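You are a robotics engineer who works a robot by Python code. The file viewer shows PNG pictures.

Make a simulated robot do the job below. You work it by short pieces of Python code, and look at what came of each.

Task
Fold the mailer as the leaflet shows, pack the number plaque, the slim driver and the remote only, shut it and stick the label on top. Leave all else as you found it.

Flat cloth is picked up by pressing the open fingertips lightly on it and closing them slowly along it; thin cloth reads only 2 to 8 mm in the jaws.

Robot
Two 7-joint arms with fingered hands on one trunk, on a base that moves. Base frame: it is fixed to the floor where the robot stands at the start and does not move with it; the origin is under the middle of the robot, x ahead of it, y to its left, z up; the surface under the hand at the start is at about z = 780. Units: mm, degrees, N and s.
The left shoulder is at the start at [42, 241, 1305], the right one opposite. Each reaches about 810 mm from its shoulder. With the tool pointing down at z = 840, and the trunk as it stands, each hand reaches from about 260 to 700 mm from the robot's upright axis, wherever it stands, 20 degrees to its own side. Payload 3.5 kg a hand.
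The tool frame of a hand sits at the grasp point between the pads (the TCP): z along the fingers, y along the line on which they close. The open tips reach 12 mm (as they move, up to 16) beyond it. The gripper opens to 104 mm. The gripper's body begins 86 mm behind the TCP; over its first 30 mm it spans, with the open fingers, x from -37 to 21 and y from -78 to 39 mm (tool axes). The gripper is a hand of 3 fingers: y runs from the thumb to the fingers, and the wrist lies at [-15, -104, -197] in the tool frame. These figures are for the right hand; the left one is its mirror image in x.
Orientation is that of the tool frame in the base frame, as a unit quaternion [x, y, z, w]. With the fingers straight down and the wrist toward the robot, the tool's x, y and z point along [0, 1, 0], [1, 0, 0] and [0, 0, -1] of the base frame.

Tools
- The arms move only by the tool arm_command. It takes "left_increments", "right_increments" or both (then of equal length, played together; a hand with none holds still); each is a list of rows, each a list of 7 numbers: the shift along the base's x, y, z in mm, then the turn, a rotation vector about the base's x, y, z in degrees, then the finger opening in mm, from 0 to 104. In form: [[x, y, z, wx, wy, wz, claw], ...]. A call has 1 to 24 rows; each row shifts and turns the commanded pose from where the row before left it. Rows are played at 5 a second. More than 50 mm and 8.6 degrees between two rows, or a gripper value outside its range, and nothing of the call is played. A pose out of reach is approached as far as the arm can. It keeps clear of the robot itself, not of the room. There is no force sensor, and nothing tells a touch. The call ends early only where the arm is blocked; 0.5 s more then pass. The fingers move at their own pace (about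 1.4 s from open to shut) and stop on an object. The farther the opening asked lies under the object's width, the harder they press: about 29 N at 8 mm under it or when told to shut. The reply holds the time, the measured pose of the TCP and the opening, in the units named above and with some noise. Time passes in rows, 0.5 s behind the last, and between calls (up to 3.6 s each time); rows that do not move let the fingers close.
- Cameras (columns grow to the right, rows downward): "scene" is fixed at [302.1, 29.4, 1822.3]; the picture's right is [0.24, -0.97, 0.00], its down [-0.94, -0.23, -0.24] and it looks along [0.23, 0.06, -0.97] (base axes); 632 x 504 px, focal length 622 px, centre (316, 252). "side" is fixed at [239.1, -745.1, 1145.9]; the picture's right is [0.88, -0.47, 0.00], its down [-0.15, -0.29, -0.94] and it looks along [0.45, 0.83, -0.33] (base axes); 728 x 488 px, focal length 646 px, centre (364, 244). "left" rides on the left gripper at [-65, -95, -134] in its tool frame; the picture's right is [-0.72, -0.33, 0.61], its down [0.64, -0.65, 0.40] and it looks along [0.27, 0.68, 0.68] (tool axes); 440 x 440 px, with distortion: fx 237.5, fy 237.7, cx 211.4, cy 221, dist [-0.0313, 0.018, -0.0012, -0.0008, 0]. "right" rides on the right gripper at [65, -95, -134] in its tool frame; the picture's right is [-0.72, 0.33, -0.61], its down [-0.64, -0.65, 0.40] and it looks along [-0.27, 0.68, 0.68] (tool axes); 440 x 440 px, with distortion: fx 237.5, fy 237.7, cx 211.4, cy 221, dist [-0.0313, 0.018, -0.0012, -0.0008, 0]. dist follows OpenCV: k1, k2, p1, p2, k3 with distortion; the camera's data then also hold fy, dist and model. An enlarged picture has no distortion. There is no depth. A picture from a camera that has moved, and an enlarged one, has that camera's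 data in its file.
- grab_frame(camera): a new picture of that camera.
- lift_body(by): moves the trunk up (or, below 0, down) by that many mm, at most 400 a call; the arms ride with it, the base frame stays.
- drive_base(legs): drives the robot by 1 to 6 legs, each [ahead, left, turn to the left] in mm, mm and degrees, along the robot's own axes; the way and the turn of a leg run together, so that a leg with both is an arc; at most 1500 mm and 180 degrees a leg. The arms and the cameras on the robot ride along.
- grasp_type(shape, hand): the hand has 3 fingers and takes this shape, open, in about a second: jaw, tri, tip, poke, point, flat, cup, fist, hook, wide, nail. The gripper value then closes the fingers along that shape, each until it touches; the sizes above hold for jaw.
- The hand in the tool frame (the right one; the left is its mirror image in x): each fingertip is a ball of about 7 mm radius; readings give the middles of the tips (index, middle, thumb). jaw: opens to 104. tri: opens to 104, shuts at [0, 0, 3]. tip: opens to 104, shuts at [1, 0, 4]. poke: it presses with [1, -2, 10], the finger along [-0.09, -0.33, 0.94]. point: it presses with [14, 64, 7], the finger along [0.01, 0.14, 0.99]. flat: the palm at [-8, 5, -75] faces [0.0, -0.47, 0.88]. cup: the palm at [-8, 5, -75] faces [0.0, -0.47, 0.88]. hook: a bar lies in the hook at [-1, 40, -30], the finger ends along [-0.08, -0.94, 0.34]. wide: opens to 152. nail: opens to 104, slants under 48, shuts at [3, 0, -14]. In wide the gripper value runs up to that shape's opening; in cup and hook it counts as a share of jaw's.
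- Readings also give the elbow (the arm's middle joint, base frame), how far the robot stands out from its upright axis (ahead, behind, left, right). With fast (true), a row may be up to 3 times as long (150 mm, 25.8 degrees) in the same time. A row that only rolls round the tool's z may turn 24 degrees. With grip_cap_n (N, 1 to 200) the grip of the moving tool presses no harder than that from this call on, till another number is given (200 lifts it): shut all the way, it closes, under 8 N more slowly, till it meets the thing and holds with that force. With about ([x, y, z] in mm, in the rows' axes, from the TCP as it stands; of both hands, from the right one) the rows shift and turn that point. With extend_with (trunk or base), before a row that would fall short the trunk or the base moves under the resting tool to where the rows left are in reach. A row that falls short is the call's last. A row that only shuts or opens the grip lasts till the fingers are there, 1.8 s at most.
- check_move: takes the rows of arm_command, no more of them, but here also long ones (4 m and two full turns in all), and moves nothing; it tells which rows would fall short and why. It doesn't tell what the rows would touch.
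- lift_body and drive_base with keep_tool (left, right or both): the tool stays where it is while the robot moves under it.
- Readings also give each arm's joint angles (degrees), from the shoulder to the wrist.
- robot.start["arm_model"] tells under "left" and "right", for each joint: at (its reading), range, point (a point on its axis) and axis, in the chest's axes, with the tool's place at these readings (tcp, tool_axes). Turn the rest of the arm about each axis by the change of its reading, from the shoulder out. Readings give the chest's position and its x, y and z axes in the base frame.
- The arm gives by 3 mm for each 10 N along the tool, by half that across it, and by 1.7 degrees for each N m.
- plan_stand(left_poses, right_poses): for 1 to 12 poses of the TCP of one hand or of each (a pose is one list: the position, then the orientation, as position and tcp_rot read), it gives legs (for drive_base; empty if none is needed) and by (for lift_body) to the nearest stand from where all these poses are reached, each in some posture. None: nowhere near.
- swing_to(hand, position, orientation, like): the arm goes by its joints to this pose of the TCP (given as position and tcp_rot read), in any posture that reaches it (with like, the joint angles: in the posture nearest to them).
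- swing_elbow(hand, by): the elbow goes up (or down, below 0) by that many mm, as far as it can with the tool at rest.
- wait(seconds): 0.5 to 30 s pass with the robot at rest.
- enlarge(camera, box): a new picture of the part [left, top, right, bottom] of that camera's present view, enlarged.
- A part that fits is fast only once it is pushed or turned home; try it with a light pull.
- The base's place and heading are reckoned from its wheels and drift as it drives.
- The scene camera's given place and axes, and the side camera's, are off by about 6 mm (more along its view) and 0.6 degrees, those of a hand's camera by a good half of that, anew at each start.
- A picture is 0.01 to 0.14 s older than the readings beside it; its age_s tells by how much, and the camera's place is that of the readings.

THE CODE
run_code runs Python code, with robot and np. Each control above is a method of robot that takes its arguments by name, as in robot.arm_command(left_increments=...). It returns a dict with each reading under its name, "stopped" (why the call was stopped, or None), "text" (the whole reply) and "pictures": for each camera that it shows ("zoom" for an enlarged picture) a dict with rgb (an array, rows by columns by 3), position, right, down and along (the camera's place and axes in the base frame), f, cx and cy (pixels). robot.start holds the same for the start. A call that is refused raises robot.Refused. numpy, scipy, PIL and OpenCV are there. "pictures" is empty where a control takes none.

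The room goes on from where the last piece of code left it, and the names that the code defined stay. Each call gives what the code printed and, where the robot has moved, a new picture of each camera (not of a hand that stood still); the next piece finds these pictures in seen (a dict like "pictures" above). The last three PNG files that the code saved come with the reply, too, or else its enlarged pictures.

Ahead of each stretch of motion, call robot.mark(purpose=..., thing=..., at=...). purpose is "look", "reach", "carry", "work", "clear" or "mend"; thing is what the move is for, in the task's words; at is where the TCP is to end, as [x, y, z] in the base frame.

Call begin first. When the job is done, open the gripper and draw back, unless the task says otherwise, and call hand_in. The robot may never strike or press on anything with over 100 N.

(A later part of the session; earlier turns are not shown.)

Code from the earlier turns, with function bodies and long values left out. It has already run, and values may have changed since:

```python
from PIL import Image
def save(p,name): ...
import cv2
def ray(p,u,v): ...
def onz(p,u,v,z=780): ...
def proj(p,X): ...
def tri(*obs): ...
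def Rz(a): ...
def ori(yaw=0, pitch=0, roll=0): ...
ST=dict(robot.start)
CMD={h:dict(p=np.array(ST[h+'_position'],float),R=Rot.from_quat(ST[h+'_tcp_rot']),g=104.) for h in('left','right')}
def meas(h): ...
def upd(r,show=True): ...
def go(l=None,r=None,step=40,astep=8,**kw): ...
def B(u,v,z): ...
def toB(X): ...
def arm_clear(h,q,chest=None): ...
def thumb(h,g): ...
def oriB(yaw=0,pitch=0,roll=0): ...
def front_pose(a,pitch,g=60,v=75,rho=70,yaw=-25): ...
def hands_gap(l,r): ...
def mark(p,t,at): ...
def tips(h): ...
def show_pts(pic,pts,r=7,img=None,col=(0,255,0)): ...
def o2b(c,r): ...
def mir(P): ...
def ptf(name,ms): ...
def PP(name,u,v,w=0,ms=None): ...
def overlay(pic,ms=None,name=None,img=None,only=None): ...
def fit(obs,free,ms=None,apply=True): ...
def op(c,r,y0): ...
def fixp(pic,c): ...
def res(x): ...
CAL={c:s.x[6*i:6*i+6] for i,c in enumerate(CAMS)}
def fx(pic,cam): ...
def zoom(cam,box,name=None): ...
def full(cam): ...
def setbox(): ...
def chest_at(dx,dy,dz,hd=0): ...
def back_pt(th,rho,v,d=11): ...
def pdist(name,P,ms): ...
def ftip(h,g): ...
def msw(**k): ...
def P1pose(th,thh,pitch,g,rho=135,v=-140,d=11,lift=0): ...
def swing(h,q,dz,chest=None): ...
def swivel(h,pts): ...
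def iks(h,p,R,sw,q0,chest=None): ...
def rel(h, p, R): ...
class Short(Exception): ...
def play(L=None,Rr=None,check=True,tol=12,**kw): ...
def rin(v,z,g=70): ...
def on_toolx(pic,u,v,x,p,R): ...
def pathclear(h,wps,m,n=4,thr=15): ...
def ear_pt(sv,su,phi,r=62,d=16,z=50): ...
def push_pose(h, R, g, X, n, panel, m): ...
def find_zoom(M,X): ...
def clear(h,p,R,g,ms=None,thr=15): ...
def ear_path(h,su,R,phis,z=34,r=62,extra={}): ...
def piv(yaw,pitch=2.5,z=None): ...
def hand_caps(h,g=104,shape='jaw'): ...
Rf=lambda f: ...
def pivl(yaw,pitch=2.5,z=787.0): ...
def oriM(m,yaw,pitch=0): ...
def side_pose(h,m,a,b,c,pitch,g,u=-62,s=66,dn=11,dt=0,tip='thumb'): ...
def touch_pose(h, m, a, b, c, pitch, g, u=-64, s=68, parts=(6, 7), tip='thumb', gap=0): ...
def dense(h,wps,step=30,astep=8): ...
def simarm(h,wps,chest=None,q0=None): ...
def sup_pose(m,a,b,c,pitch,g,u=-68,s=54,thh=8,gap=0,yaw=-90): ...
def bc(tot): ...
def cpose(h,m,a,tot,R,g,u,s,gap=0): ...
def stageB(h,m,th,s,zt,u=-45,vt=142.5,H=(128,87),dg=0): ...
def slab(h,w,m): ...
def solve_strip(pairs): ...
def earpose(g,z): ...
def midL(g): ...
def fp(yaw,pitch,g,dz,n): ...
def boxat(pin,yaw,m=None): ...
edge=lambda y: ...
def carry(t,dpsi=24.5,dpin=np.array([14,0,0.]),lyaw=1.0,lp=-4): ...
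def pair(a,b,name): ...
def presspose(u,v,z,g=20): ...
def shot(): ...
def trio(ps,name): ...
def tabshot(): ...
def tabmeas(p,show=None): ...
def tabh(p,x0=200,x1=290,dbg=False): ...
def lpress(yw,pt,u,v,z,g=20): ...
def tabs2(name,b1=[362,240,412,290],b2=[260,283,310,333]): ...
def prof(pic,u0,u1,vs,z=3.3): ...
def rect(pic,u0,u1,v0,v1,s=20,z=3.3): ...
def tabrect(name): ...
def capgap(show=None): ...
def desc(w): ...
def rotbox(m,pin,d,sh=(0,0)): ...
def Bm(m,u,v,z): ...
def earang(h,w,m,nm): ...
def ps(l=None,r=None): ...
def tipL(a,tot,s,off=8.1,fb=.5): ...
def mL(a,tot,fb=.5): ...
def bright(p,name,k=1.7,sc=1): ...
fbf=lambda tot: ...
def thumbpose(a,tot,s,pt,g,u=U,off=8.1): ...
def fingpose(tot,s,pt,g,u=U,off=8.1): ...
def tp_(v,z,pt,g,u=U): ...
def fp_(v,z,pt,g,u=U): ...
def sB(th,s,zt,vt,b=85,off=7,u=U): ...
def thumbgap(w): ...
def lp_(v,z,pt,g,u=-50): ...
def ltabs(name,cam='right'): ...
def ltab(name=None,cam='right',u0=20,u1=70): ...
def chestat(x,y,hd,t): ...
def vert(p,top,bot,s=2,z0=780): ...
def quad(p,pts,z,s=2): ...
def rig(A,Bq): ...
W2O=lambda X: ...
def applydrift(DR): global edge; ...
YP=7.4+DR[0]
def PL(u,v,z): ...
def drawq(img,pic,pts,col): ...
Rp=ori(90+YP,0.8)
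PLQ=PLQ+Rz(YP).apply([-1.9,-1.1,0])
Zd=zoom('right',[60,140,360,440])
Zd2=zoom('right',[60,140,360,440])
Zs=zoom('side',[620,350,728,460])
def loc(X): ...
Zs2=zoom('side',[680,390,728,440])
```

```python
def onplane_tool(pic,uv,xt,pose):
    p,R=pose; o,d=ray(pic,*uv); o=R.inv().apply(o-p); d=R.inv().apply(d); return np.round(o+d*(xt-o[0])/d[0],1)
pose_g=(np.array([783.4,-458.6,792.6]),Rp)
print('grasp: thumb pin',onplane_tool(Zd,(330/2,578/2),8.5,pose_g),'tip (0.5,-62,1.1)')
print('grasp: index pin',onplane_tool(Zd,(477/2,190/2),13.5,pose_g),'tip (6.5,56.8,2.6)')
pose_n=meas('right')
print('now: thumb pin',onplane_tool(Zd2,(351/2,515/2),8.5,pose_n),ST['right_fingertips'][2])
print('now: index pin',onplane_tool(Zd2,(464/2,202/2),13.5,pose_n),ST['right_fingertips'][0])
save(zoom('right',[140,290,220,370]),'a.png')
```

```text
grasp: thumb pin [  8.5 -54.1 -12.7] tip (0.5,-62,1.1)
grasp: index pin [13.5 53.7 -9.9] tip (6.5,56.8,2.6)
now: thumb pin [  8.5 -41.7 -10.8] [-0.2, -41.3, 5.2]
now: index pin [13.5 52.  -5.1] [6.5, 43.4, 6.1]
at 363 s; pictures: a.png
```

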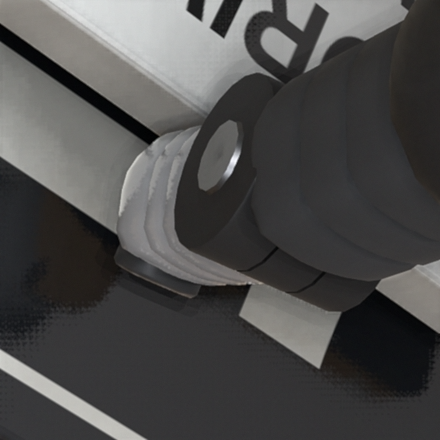

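```python
import inspect
ps_=full('scene'); pd_=full('side'); pr_=full('right')
bright(ps_,'a.png',1.2,2); bright(pd_,'b.png',1.2,2); bright(pr_,'c.png',1.6,2)
print(ST['text'])
```

```text
t: 357.8
left_position: [445.5, 217.5, 951.4]
left_tcp_rot: [0.919, 0.389, -0.024, -0.058]
left_gripper_width: 57.8
left_shape: wide
left_fingertips: [[-6.4, 37.1, 3.6], [11.3, 36.5, 3.7], [0.3, -37.7, 3.4]]
left_joint angles: [167.6, 53.8, -131.6, 142.8, 119.8, -43.9, 2.3]
left_elbow: [194.6, 459.8, 1223.6]
right_position: [783.5, -460.4, 811.0]
right_tcp_rot: [-0.07, 0.998, 0.007, 0.0]
right_gripper_width: 86.8
right_shape: wide
right_fingertips: [[6.5, 43.4, 6.1], [-11.0, 46.2, 3.2], [-0.2, -41.3, 5.2]]
right_joint angles: [-13.0, 112.0, -29.4, 59.6, -1.9, 80.6, 47.4]
right_elbow: [592.1, -455.9, 1137.3]
right joints allow a turn about the tool's z of: [210.0, -360.0]
trunk travel left (down, up): [-159.0, 595.0]
robot x, y, heading: [194.3, -60.1, 25.7]
stands out: [399.0, 240.0, 543.0, 779.0]
chest position: [282.0, -19.3, 1065.6]
chest axes: [[0.8687, 0.417, -0.2673], [-0.4327, 0.9015, 0.0001], [0.241, 0.1156, 0.9636]]
at 365 s; pictures: a.png, b.png, c.png
```

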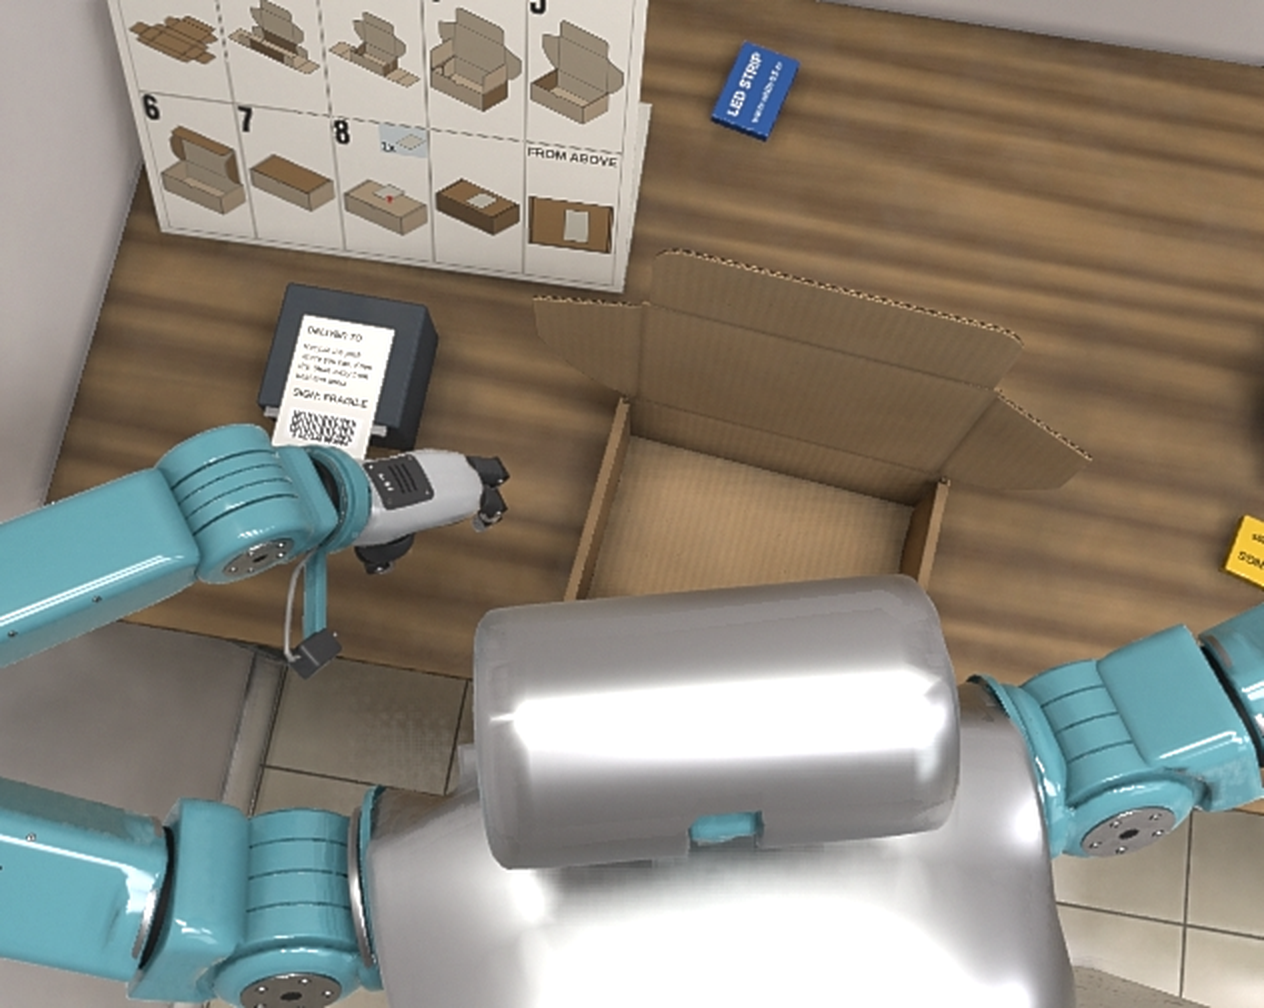

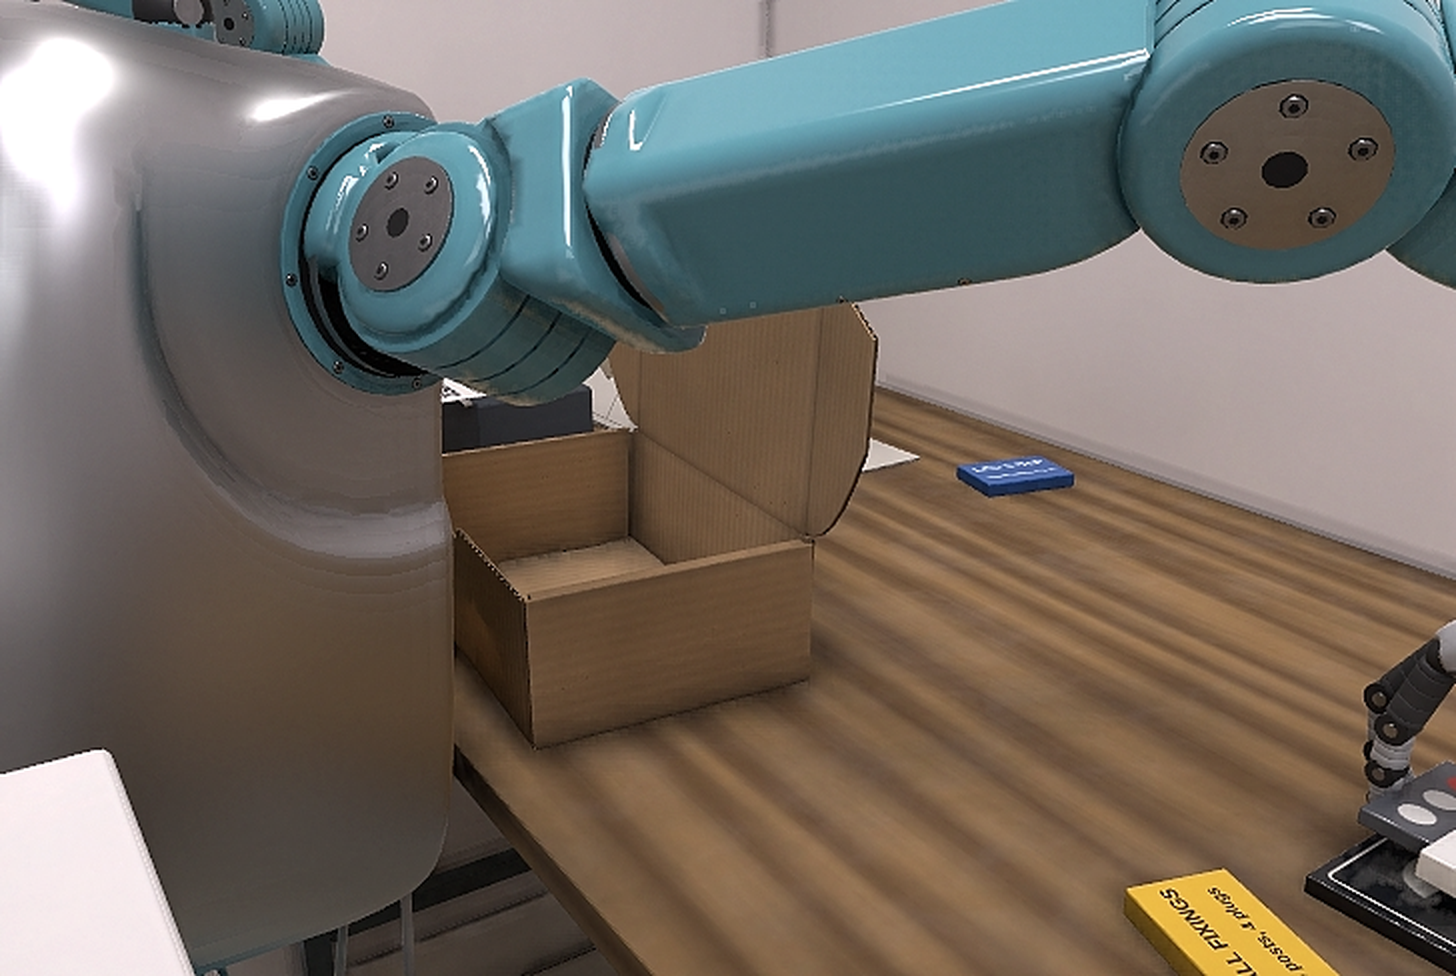

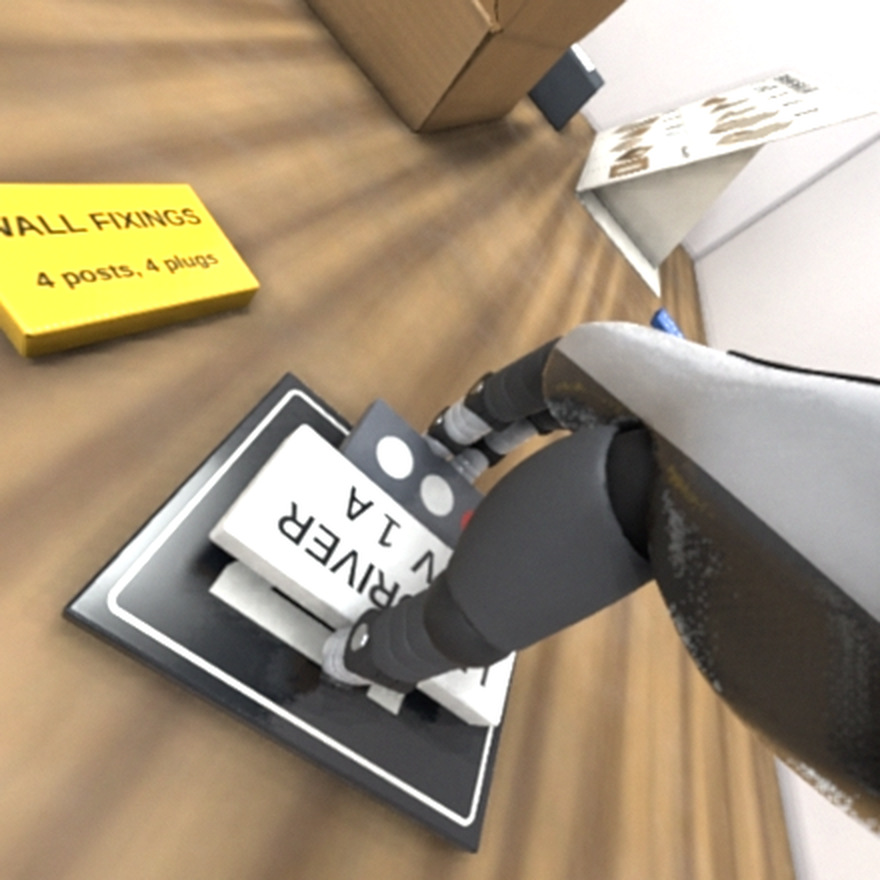

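```python
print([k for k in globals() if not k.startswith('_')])
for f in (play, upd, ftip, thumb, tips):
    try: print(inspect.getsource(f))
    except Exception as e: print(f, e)
z1=zoom('right',[20,270,130,380]); bright(z1,'a.png',1.8,1)
z2=zoom('right',[140,270,260,390]); bright(z2,'b.png',1.8,1)
z3=zoom('side',[630,320,728,470]); bright(z3,'c.png',1.5,1)
```

```text
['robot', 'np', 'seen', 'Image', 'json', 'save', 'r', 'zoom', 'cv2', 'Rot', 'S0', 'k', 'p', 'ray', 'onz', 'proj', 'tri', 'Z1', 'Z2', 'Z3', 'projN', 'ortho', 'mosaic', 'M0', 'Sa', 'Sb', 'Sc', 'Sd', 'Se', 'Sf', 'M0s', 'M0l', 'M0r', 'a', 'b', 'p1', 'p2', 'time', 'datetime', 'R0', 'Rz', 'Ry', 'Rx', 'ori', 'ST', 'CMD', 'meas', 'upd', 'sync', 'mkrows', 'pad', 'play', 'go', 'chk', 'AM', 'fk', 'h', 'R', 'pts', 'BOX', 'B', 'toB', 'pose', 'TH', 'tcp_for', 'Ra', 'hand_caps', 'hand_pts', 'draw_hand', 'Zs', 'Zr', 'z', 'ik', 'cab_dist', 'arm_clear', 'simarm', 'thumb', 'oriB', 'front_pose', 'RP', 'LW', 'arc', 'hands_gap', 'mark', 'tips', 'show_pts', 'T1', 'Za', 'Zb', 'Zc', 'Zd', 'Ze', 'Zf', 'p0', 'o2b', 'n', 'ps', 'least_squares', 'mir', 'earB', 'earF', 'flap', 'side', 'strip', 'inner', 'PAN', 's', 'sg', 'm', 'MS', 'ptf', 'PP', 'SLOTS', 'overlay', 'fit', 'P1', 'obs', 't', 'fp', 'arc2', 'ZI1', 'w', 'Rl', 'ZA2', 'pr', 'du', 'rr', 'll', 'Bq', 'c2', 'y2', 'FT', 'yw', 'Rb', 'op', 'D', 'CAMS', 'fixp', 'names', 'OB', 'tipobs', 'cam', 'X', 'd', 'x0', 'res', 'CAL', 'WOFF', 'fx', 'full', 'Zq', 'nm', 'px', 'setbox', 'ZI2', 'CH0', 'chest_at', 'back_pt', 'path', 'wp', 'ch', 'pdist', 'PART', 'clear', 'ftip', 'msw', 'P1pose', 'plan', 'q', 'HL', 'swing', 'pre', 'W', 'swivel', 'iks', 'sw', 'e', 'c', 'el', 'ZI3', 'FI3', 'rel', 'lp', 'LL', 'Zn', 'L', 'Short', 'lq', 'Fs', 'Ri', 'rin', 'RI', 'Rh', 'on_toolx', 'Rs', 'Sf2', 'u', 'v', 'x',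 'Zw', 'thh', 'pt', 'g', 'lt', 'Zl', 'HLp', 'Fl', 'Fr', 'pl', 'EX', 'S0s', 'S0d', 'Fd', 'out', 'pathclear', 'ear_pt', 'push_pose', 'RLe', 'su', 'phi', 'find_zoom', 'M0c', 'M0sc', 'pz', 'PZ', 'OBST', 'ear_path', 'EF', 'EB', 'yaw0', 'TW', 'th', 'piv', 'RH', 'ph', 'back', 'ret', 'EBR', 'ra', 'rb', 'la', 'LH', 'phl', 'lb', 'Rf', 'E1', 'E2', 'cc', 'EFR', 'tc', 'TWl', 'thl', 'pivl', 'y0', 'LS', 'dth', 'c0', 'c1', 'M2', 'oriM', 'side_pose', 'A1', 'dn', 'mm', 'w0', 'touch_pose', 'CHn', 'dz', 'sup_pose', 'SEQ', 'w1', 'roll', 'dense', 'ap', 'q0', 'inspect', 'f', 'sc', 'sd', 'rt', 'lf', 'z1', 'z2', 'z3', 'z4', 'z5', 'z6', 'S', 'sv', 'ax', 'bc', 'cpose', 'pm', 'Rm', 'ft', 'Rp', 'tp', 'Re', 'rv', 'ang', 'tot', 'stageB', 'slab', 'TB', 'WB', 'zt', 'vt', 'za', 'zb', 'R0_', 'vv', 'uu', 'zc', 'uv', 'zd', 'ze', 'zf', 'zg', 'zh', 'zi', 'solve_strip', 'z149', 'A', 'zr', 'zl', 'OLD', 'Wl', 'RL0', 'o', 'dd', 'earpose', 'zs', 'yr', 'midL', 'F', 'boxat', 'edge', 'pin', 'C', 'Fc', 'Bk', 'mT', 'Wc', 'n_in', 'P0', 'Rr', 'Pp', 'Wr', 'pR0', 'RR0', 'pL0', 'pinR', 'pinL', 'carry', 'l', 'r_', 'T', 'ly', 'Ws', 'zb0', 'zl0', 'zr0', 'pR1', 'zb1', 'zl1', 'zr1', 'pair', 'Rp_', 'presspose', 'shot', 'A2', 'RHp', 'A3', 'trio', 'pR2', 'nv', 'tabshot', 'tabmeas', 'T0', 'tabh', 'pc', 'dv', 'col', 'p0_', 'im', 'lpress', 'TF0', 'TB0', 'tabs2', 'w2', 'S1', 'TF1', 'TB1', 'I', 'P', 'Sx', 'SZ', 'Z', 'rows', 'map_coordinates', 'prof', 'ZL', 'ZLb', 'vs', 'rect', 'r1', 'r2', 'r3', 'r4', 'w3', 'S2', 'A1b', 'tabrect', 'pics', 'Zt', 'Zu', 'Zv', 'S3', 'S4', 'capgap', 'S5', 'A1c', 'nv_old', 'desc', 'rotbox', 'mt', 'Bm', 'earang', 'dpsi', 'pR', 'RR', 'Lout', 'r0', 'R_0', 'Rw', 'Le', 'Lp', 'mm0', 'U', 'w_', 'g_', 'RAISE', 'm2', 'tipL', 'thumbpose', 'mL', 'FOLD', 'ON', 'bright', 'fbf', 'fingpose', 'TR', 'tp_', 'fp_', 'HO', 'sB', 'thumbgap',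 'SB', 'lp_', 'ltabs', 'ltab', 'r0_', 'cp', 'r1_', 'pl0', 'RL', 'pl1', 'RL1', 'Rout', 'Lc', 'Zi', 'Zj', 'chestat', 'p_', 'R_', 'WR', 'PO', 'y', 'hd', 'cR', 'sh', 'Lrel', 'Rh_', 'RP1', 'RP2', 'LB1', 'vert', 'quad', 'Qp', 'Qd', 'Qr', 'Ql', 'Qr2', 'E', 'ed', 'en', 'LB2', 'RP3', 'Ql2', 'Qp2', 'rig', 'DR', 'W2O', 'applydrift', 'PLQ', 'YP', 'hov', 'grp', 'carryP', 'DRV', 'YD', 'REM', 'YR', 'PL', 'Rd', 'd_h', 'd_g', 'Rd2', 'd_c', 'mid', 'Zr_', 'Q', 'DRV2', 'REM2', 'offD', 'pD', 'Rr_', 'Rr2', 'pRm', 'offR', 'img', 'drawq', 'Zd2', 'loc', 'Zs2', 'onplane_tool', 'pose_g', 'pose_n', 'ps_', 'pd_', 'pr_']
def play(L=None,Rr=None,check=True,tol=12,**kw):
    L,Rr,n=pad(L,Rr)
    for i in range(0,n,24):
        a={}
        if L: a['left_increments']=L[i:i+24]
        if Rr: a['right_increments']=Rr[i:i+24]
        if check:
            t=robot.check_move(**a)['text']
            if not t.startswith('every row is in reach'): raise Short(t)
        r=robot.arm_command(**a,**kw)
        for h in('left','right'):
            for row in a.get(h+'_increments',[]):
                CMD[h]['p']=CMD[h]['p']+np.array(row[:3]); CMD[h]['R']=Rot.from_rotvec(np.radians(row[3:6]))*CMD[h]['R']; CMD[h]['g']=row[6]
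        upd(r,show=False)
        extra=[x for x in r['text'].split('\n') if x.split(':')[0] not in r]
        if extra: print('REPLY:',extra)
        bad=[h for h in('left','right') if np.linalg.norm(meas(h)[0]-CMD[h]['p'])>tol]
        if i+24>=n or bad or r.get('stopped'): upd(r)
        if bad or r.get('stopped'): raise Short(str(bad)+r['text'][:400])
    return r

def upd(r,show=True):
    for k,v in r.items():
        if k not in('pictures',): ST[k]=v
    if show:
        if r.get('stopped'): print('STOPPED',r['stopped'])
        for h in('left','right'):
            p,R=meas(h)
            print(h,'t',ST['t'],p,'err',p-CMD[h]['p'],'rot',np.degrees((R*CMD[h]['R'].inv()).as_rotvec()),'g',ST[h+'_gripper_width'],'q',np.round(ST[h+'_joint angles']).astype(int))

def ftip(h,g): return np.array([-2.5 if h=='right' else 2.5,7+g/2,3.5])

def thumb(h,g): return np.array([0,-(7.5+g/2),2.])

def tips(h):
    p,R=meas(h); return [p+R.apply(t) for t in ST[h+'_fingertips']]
at 367 s; pictures: a.png, b.png, c.png
```

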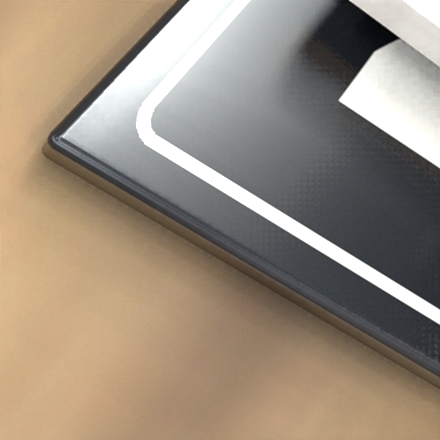

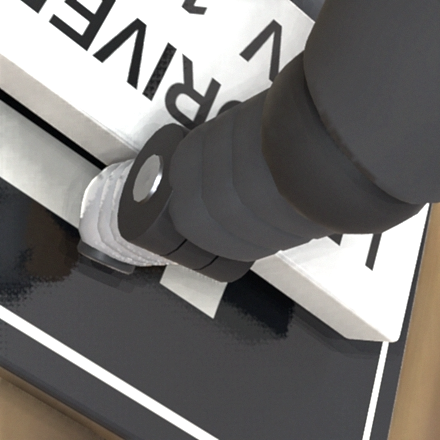

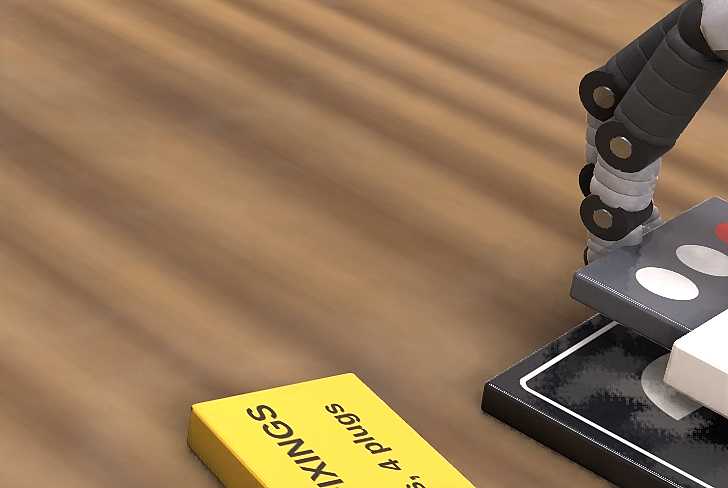

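```python
print(pose_g, pose_n)
for n_ in ('Zs2','Zd2','RP3','Zr_'):
    print(n_, type(globals()[n_]), globals()[n_].get('position') if isinstance(globals()[n_],dict) else None)
bright(Zs2,'a.png',1.6,1); bright(Zd2,'b.png',1.6,1)
import os; print(sorted([(round(os.path.getmtime(f)),f) for f in os.listdir('.') if f.endswith('.png')])[-15:])
```

```text
(array([ 783.4, -458.6,  792.6]), Rotation.from_matrix(array([[-0.99, -0.15, -0.  ],
                            [-0.15,  0.99,  0.01],
                            [-0.  ,  0.01, -1.  ]]))) (array([ 783.5, -460.4,  811. ]), Rotation.from_matrix(array([[-0.99, -0.14, -0.  ],
                            [-0.14,  0.99,  0.01],
                            [-0.  ,  0.01, -1.  ]])))
Zs2 <class 'dict'> [ 246.81 -748.33 1150.03]
Zd2 <class 'dict'> [ 732.4  -560.37  939.89]
RP3 <class 'dict'> [ 544.7  -447.9  1074.41]
Zr_ <class 'dict'> [ 994.07 -336.74  964.45]
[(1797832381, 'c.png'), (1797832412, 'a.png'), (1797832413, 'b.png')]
at 367 s; pictures: a.png, b.png
```

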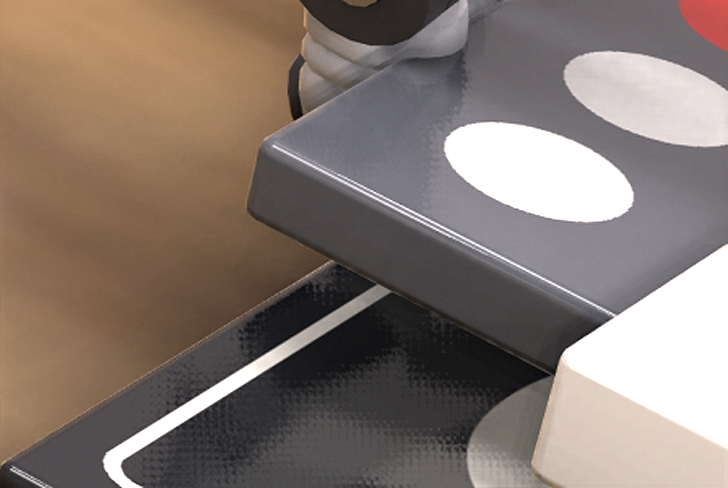

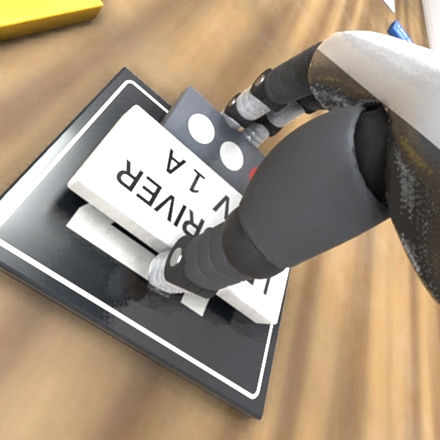

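```python
PLQ_old=PLQ.copy()
PLQ=PL(2.8,-11.5,0); PLQ[2]=780
p_now=CMD['right']['p'].copy()
tgt=p_now+Rz(YP).apply([3.8,-12.0,-7.0])
mark('mend','driver and remote',tgt)
go(r=[(p_now+Rz(YP).apply([3.8,-12.0,-2.0]),None,0,2),(tgt,None,0,2)])
print(np.round(tips('right'),1))
go(r=[(None,None,84,2),(None,None,90,2),(None,None,116,3)])
print(np.round(tips('right'),1), ST['right_fingertips'])
pr_=full('right'); bright(pr_,'a.png',1.6,2)
z3=zoom('side',[630,320,728,470]); bright(z3,'b.png',1.5,1)
```

```text
left t 368.7 [445.5 217.5 951.3] err [-1.2  0.8 -0.2] rot [-0.15  0.05  0.11] g 57.8 q [ 168   54 -132  143  120  -44    2]
right t 368.7 [ 788.7 -470.6  803.6] err [ 0.36  0.16 -1.2 ] rot [ 0.12 -0.05 -0.38] g 84.9 q [-20 110 -23  54  -3  84  47]
[[ 776.3 -427.9  799. ]
 [ 792.4 -424.1  799.5]
 [ 794.6 -512.5  797.6]]
left t 371.0 [445.4 217.6 951.3] err [-1.3  0.9 -0.2] rot [-0.15  0.05  0.11] g 57.8 q [ 168   54 -132  143  120  -44    2]
right t 371.0 [ 788.7 -470.5  803.8] err [ 0.36  0.26 -1.  ] rot [ 0.12 -0.05 -0.38] g 113.3 q [-20 110 -23  54  -3  84  47]
[[ 774.4 -410.1  803.5]
 [ 790.  -404.9  804.9]
 [ 798.2 -534.6  804.5]] [[5.7, 61.8, 1.3], [-10.4, 64.8, -0.1], [-0.5, -64.8, -1.7]]
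at 371 s; pictures: scene, right, side, a.png, b.png
```

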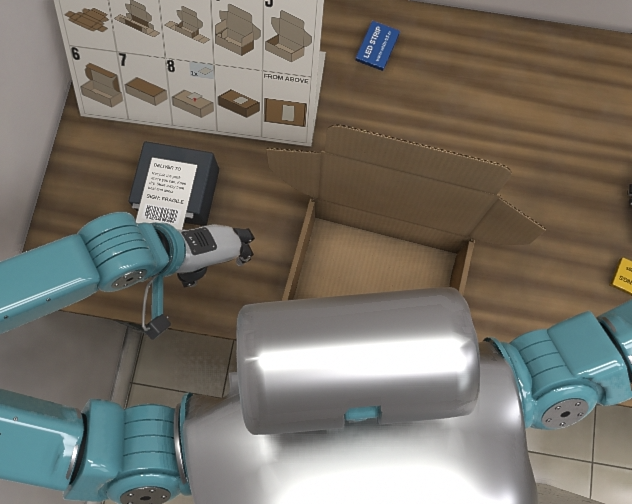

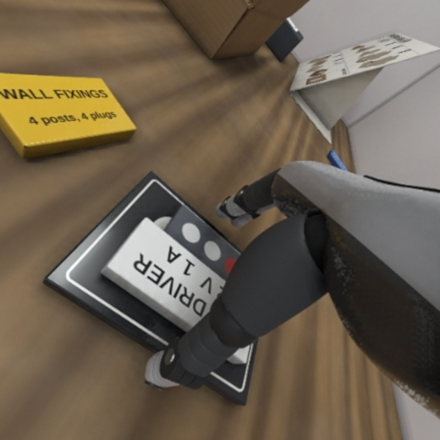

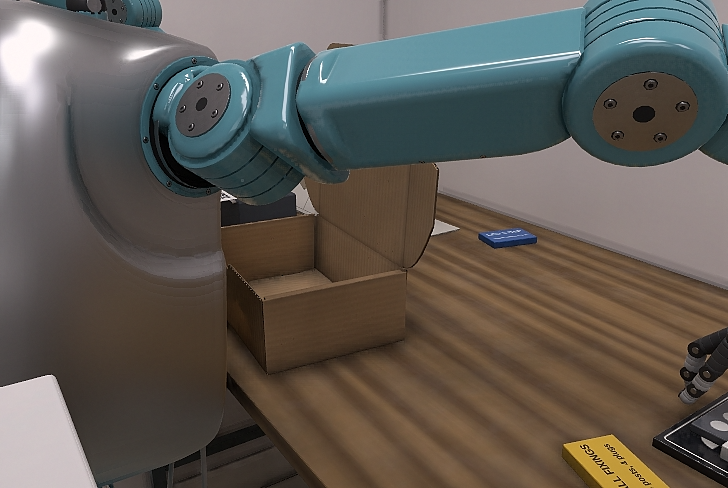

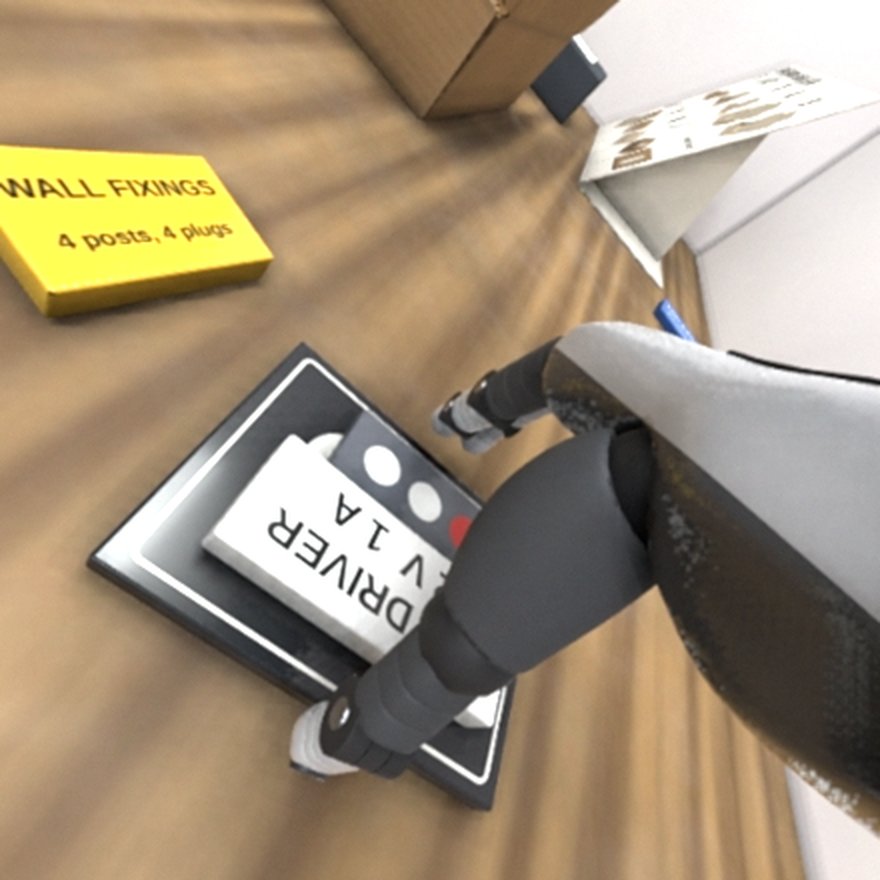

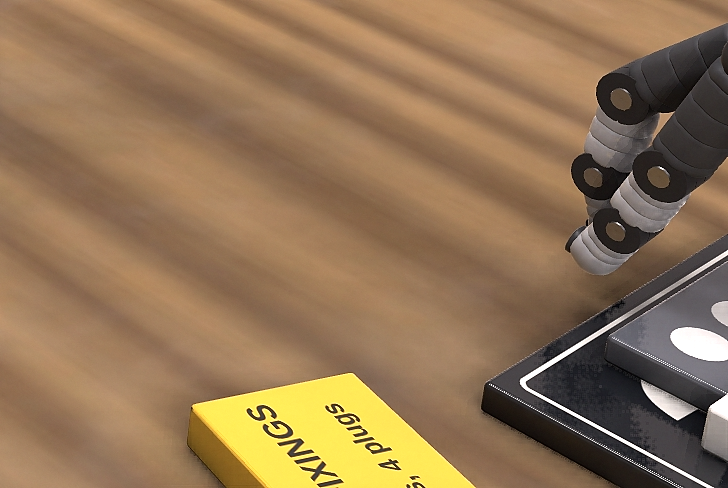

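```python
def toPL(X): return np.round(Rz(-YP).apply(np.array(X)-PLQ),1)
za=zoom('right',[120,155,180,215]); zb=zoom('right',[30,250,90,310]); zc=zoom('right',[215,360,275,420]); zd=zoom('right',[135,335,205,405])
I=Image.new('RGB',(880,880))
for i,z in enumerate((za,zb,zc,zd)):
    im=np.clip(z['rgb'].astype(float)*1.7,0,255).astype(np.uint8).copy()
    for t in tips('right'):
        u,v=proj(z,t); 
        if 0<u<440 and 0<v<440: cv2.circle(im,(int(u),int(v)),3,(255,0,0),-1); cv2.circle(im,(int(u),int(v)),int(7*z['f']/np.linalg.norm(t-z['position'])),(255,0,0),1)
    for a_,b_ in((1,1),(1,-1),(-1,1),(-1,-1)):
        u,v=proj(z,PL(74*a_,54.25*b_,9.6))
        if 0<u<440 and 0<v<440: cv2.circle(im,(int(u),int(v)),2,(0,255,0),-1)
    I.paste(Image.fromarray(im),(440*(i%2),440*(i//2)))
I.save('a.png')
print([toPL(t) for t in tips('right')])
```

```text
[array([-5.9, 62.1, 23.5]), array([10.2, 64.9, 24.9]), array([ -0.5, -64.6,  24.5])]
at 371 s; pictures: a.png
```

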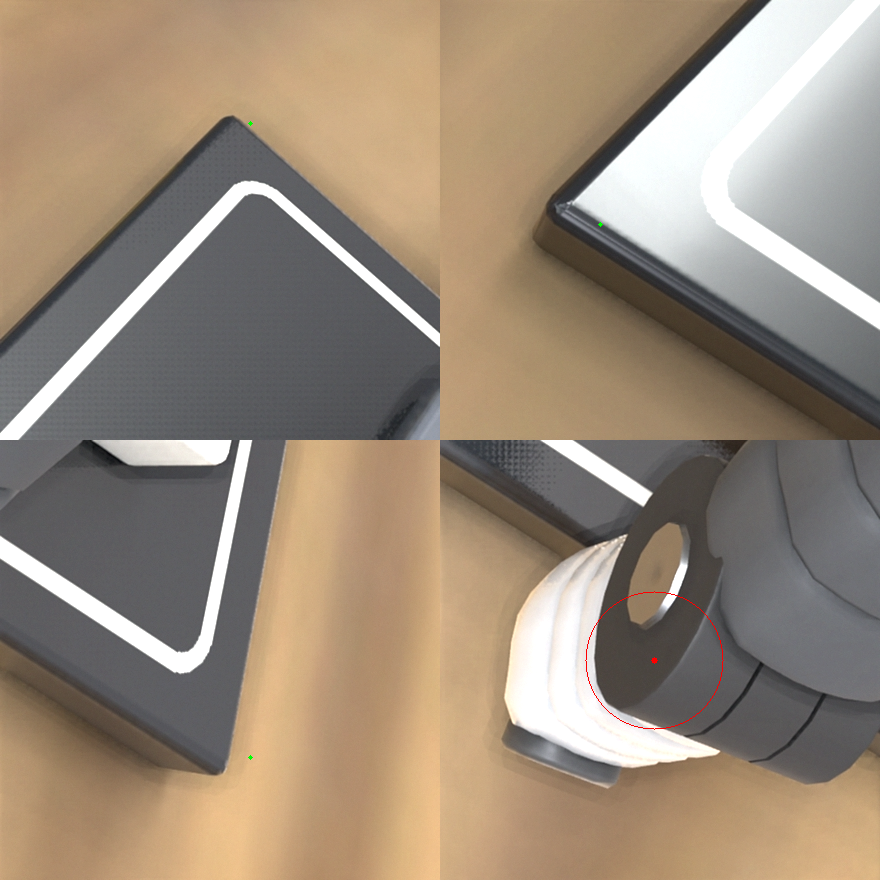

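```python
for z,uv in ((za,(231,115)),(zb,(108,207)),(zc,(224,334))):
    print(loc(onz(z,*uv,789.0)))
print('bottom', loc(onz(zb,93,240,780.3)), )
print(CAL)
pr_=full('right')
for nm,uv,zz in (('drv',(203/2,543/2),802.6),('drv',(293/2,434/2),802.6),('drv',(493/2,727/2),802.6),('rem',(362/2,408/2),798.6)):
    print(nm,loc(onz(pr_,*uv,zz)))
print('side cam', loc(onz(z3,485,384,789.3)), loc(onz(z3,482,409,780.3)))
```

```text
[-76.1  53.8   9. ]
[-77.3 -54.9   9. ]
[ 71.6 -56.5   9. ]
bottom [-77.1 -55.    0.3]
{'scene': array([-1.29, -1.  , -0.22, -0.02,  0.13, -0.31]), 'side': array([-1.41, -2.3 , -5.96, -0.12, -0.02,  0.07]), 'left': array([-0.89,  0.46,  2.1 , -0.01, -0.19, -0.17]), 'right': array([ 1.41, -1.22,  4.93, -0.06, -0.16,  0.16])}
drv [-58.4 -41.4  22.6]
drv [-57.3   4.3  22.6]
drv [ 52.4 -38.1  22.6]
rem [-42.3  37.8  18.6]
side cam [-74.5  55.    9.3] [-73.2  55.3   0.3]
at 371 s; pictures: none, as the robot has not moved
```

```python
PLQ=PL(-2.0,-1.2,0); PLQ[2]=780; YP=YP-0.5
Rp=ori(YP+90+0.35,2.3)
tgt=PL(0,0.3,10.8)
mark('mend','number plaque',tgt)
go(r=[(PL(0,0.3,14),Rp,117,2),(tgt,Rp,117,2)])
print([loc(t) for t in tips('right')], ST['right_fingertips'])
z3=zoom('side',[650,340,728,440]); bright(z3,'b.png',1.5,1)
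zd=zoom('right',[115,310,225,420]); bright(zd,'a.png',1.7,2)
```

```text
left t 372.1 [445.5 217.6 951.3] err [-1.2  0.9 -0.2] rot [-0.15  0.05  0.11] g 57.8 q [ 168   54 -132  143  120  -44    2]
right t 372.1 [ 787.3 -471.   788.4] err [-0.18  0.8  -2.4 ] rot [-0.13  0.17 -0.22] g 112.7 q [-27 108 -16  50  -3  85  46]
[array([-5.8, 64.1, 10.3]), array([10.2, 65.9, 10.9]), array([ -0.2, -65.1,   7.9])] [[5.6, 63.0, 0.5], [-10.4, 64.8, -0.1], [0.3, -66.2, -2.0]]
at 372 s; pictures: scene, right, side, b.png, a.png
```

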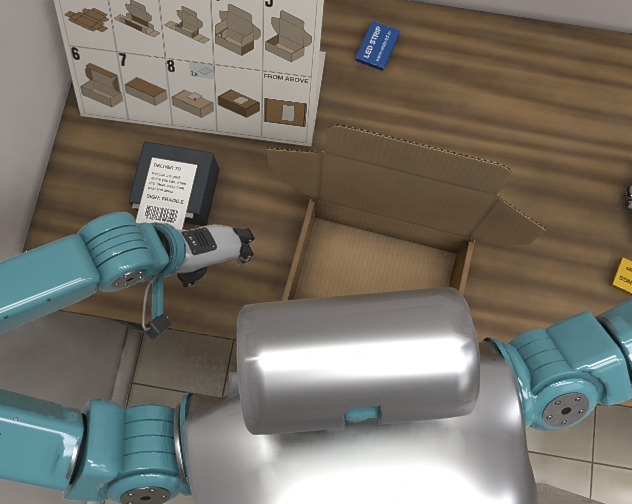

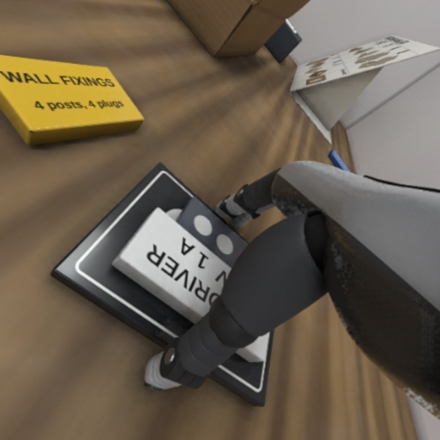

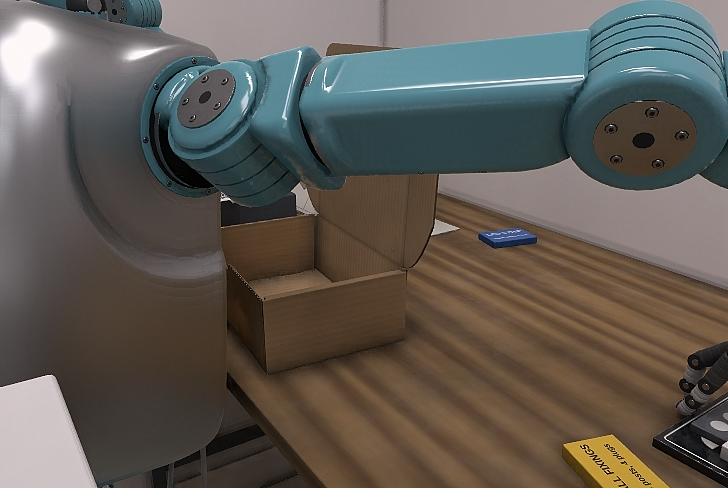

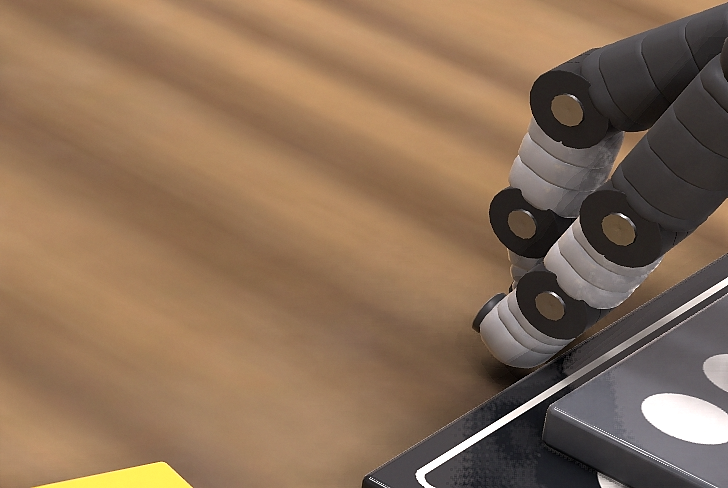

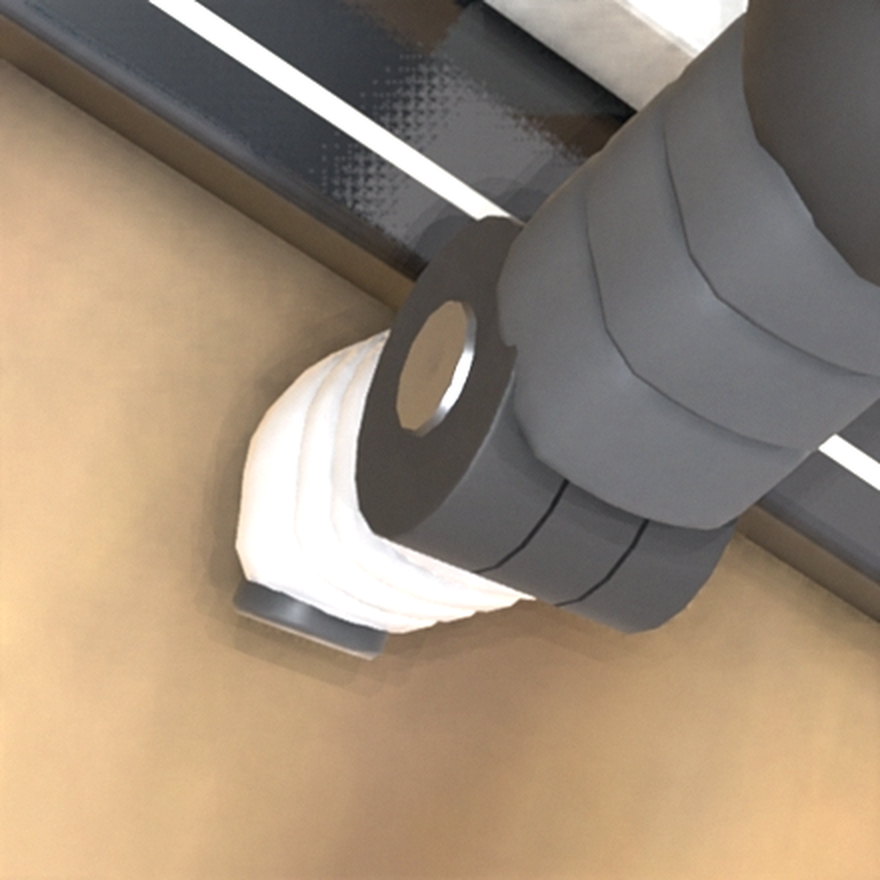

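```python
go(r=[(None,None,99,4)],grip_cap_n=20)
print([loc(t) for t in tips('right')], ST['right_fingertips'])
z3=zoom('side',[650,340,728,440]); bright(z3,'b.png',1.5,1)
zd=zoom('right',[115,310,225,420]); bright(zd,'a.png',1.7,2)
zb0=zoom('right',[30,245,90,305])
```

```text
left t 373.6 [445.2 217.8 951.2] err [-1.5  1.1 -0.3] rot [-0.15  0.05  0.11] g 57.8 q [ 168   54 -132  143  120  -44    2]
right t 373.6 [ 787.3 -471.4  791.5] err [-0.18  0.4   0.7 ] rot [-0.12  0.06 -0.22] g 105.0 q [-27 108 -16  50  -3  85  46]
[array([-6.9, 58.8, 10.6]), array([11. , 59.6, 10.4]), array([ -0.1, -61.5,   8.8])] [[6.6, 58.0, 3.1], [-11.3, 58.8, 3.3], [0.1, -62.3, 0.3]]
at 374 s; pictures: scene, right, side, b.png, a.png
```

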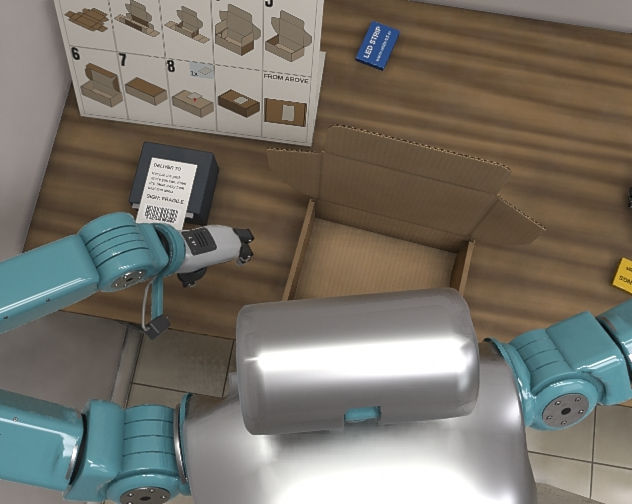

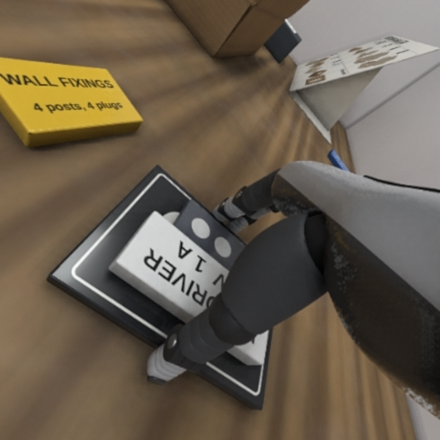

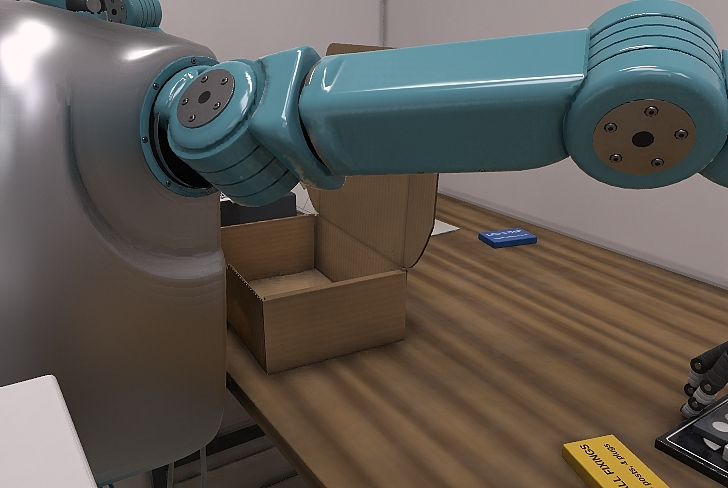

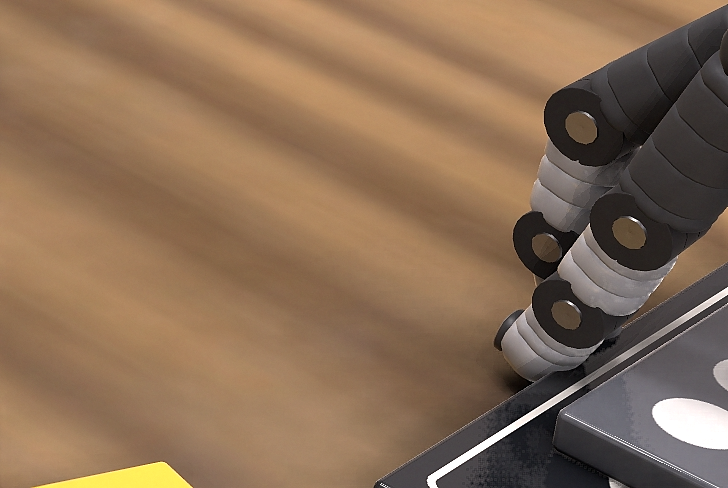

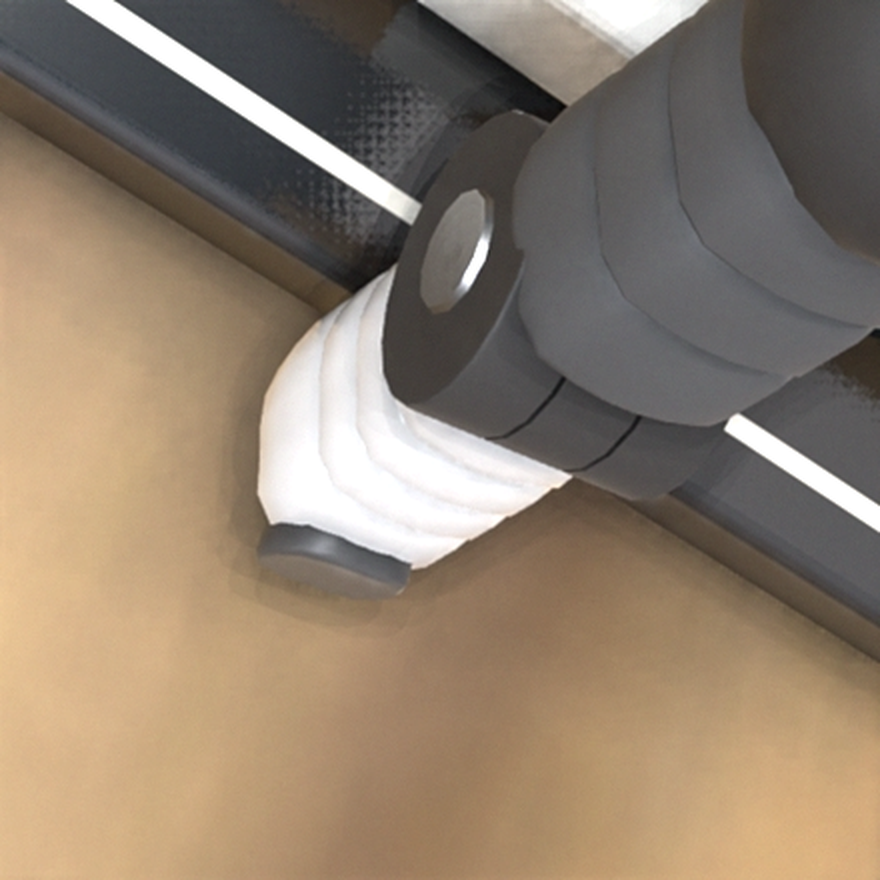

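```python
za0=zoom('right',[128,150,188,210]); zc0=zoom('right',[230,365,290,425])
pg=CMD['right']['p'].copy()
mark('carry','number plaque',pg+[0,0,8])
go(r=[(pg+[0,0,8],None,99,4)])
print([loc(t) for t in tips('right')], ST['right_fingertips'])
def three():
    return zoom('right',[128,150,188,210]),zoom('right',[30,245,90,305]),zoom('right',[230,365,290,425])
N1=three()
def cmp3(A,B_,name):
    I=Image.new('RGB',(1320,880))
    for j,row in enumerate((A,B_)):
        for i,z in enumerate(row):
            I.paste(Image.fromarray(np.clip(z['rgb'].astype(float)*1.7,0,255).astype(np.uint8)),(440*i,440*j))
    I.save(name)
cmp3((za0,zb0,zc0),N1,'a.png')
z3=zoom('side',[640,400,728,488]); bright(z3,'b.png',1.5,1)
```

```text
left t 374.9 [445.1 217.8 951.3] err [-1.6  1.1 -0.2] rot [-0.15  0.05  0.11] g 57.8 q [ 168   54 -132  143  120  -44    2]
right t 374.9 [ 787.5 -470.6  799.6] err [0.02 1.2  0.8 ] rot [ 0.34  0.09 -0.22] g 94.0 q [-24 108 -18  50  -3  86  47]
[array([-4.9, 46.4, 16.1]), array([11.1, 53.8, 18. ]), array([ -0.8, -44.7,  12.8])] [[5.0, 44.7, 5.6], [-11.0, 52.2, 4.0], [1.1, -46.4, 4.7]]
at 375 s; pictures: scene, right, side, a.png, b.png
```

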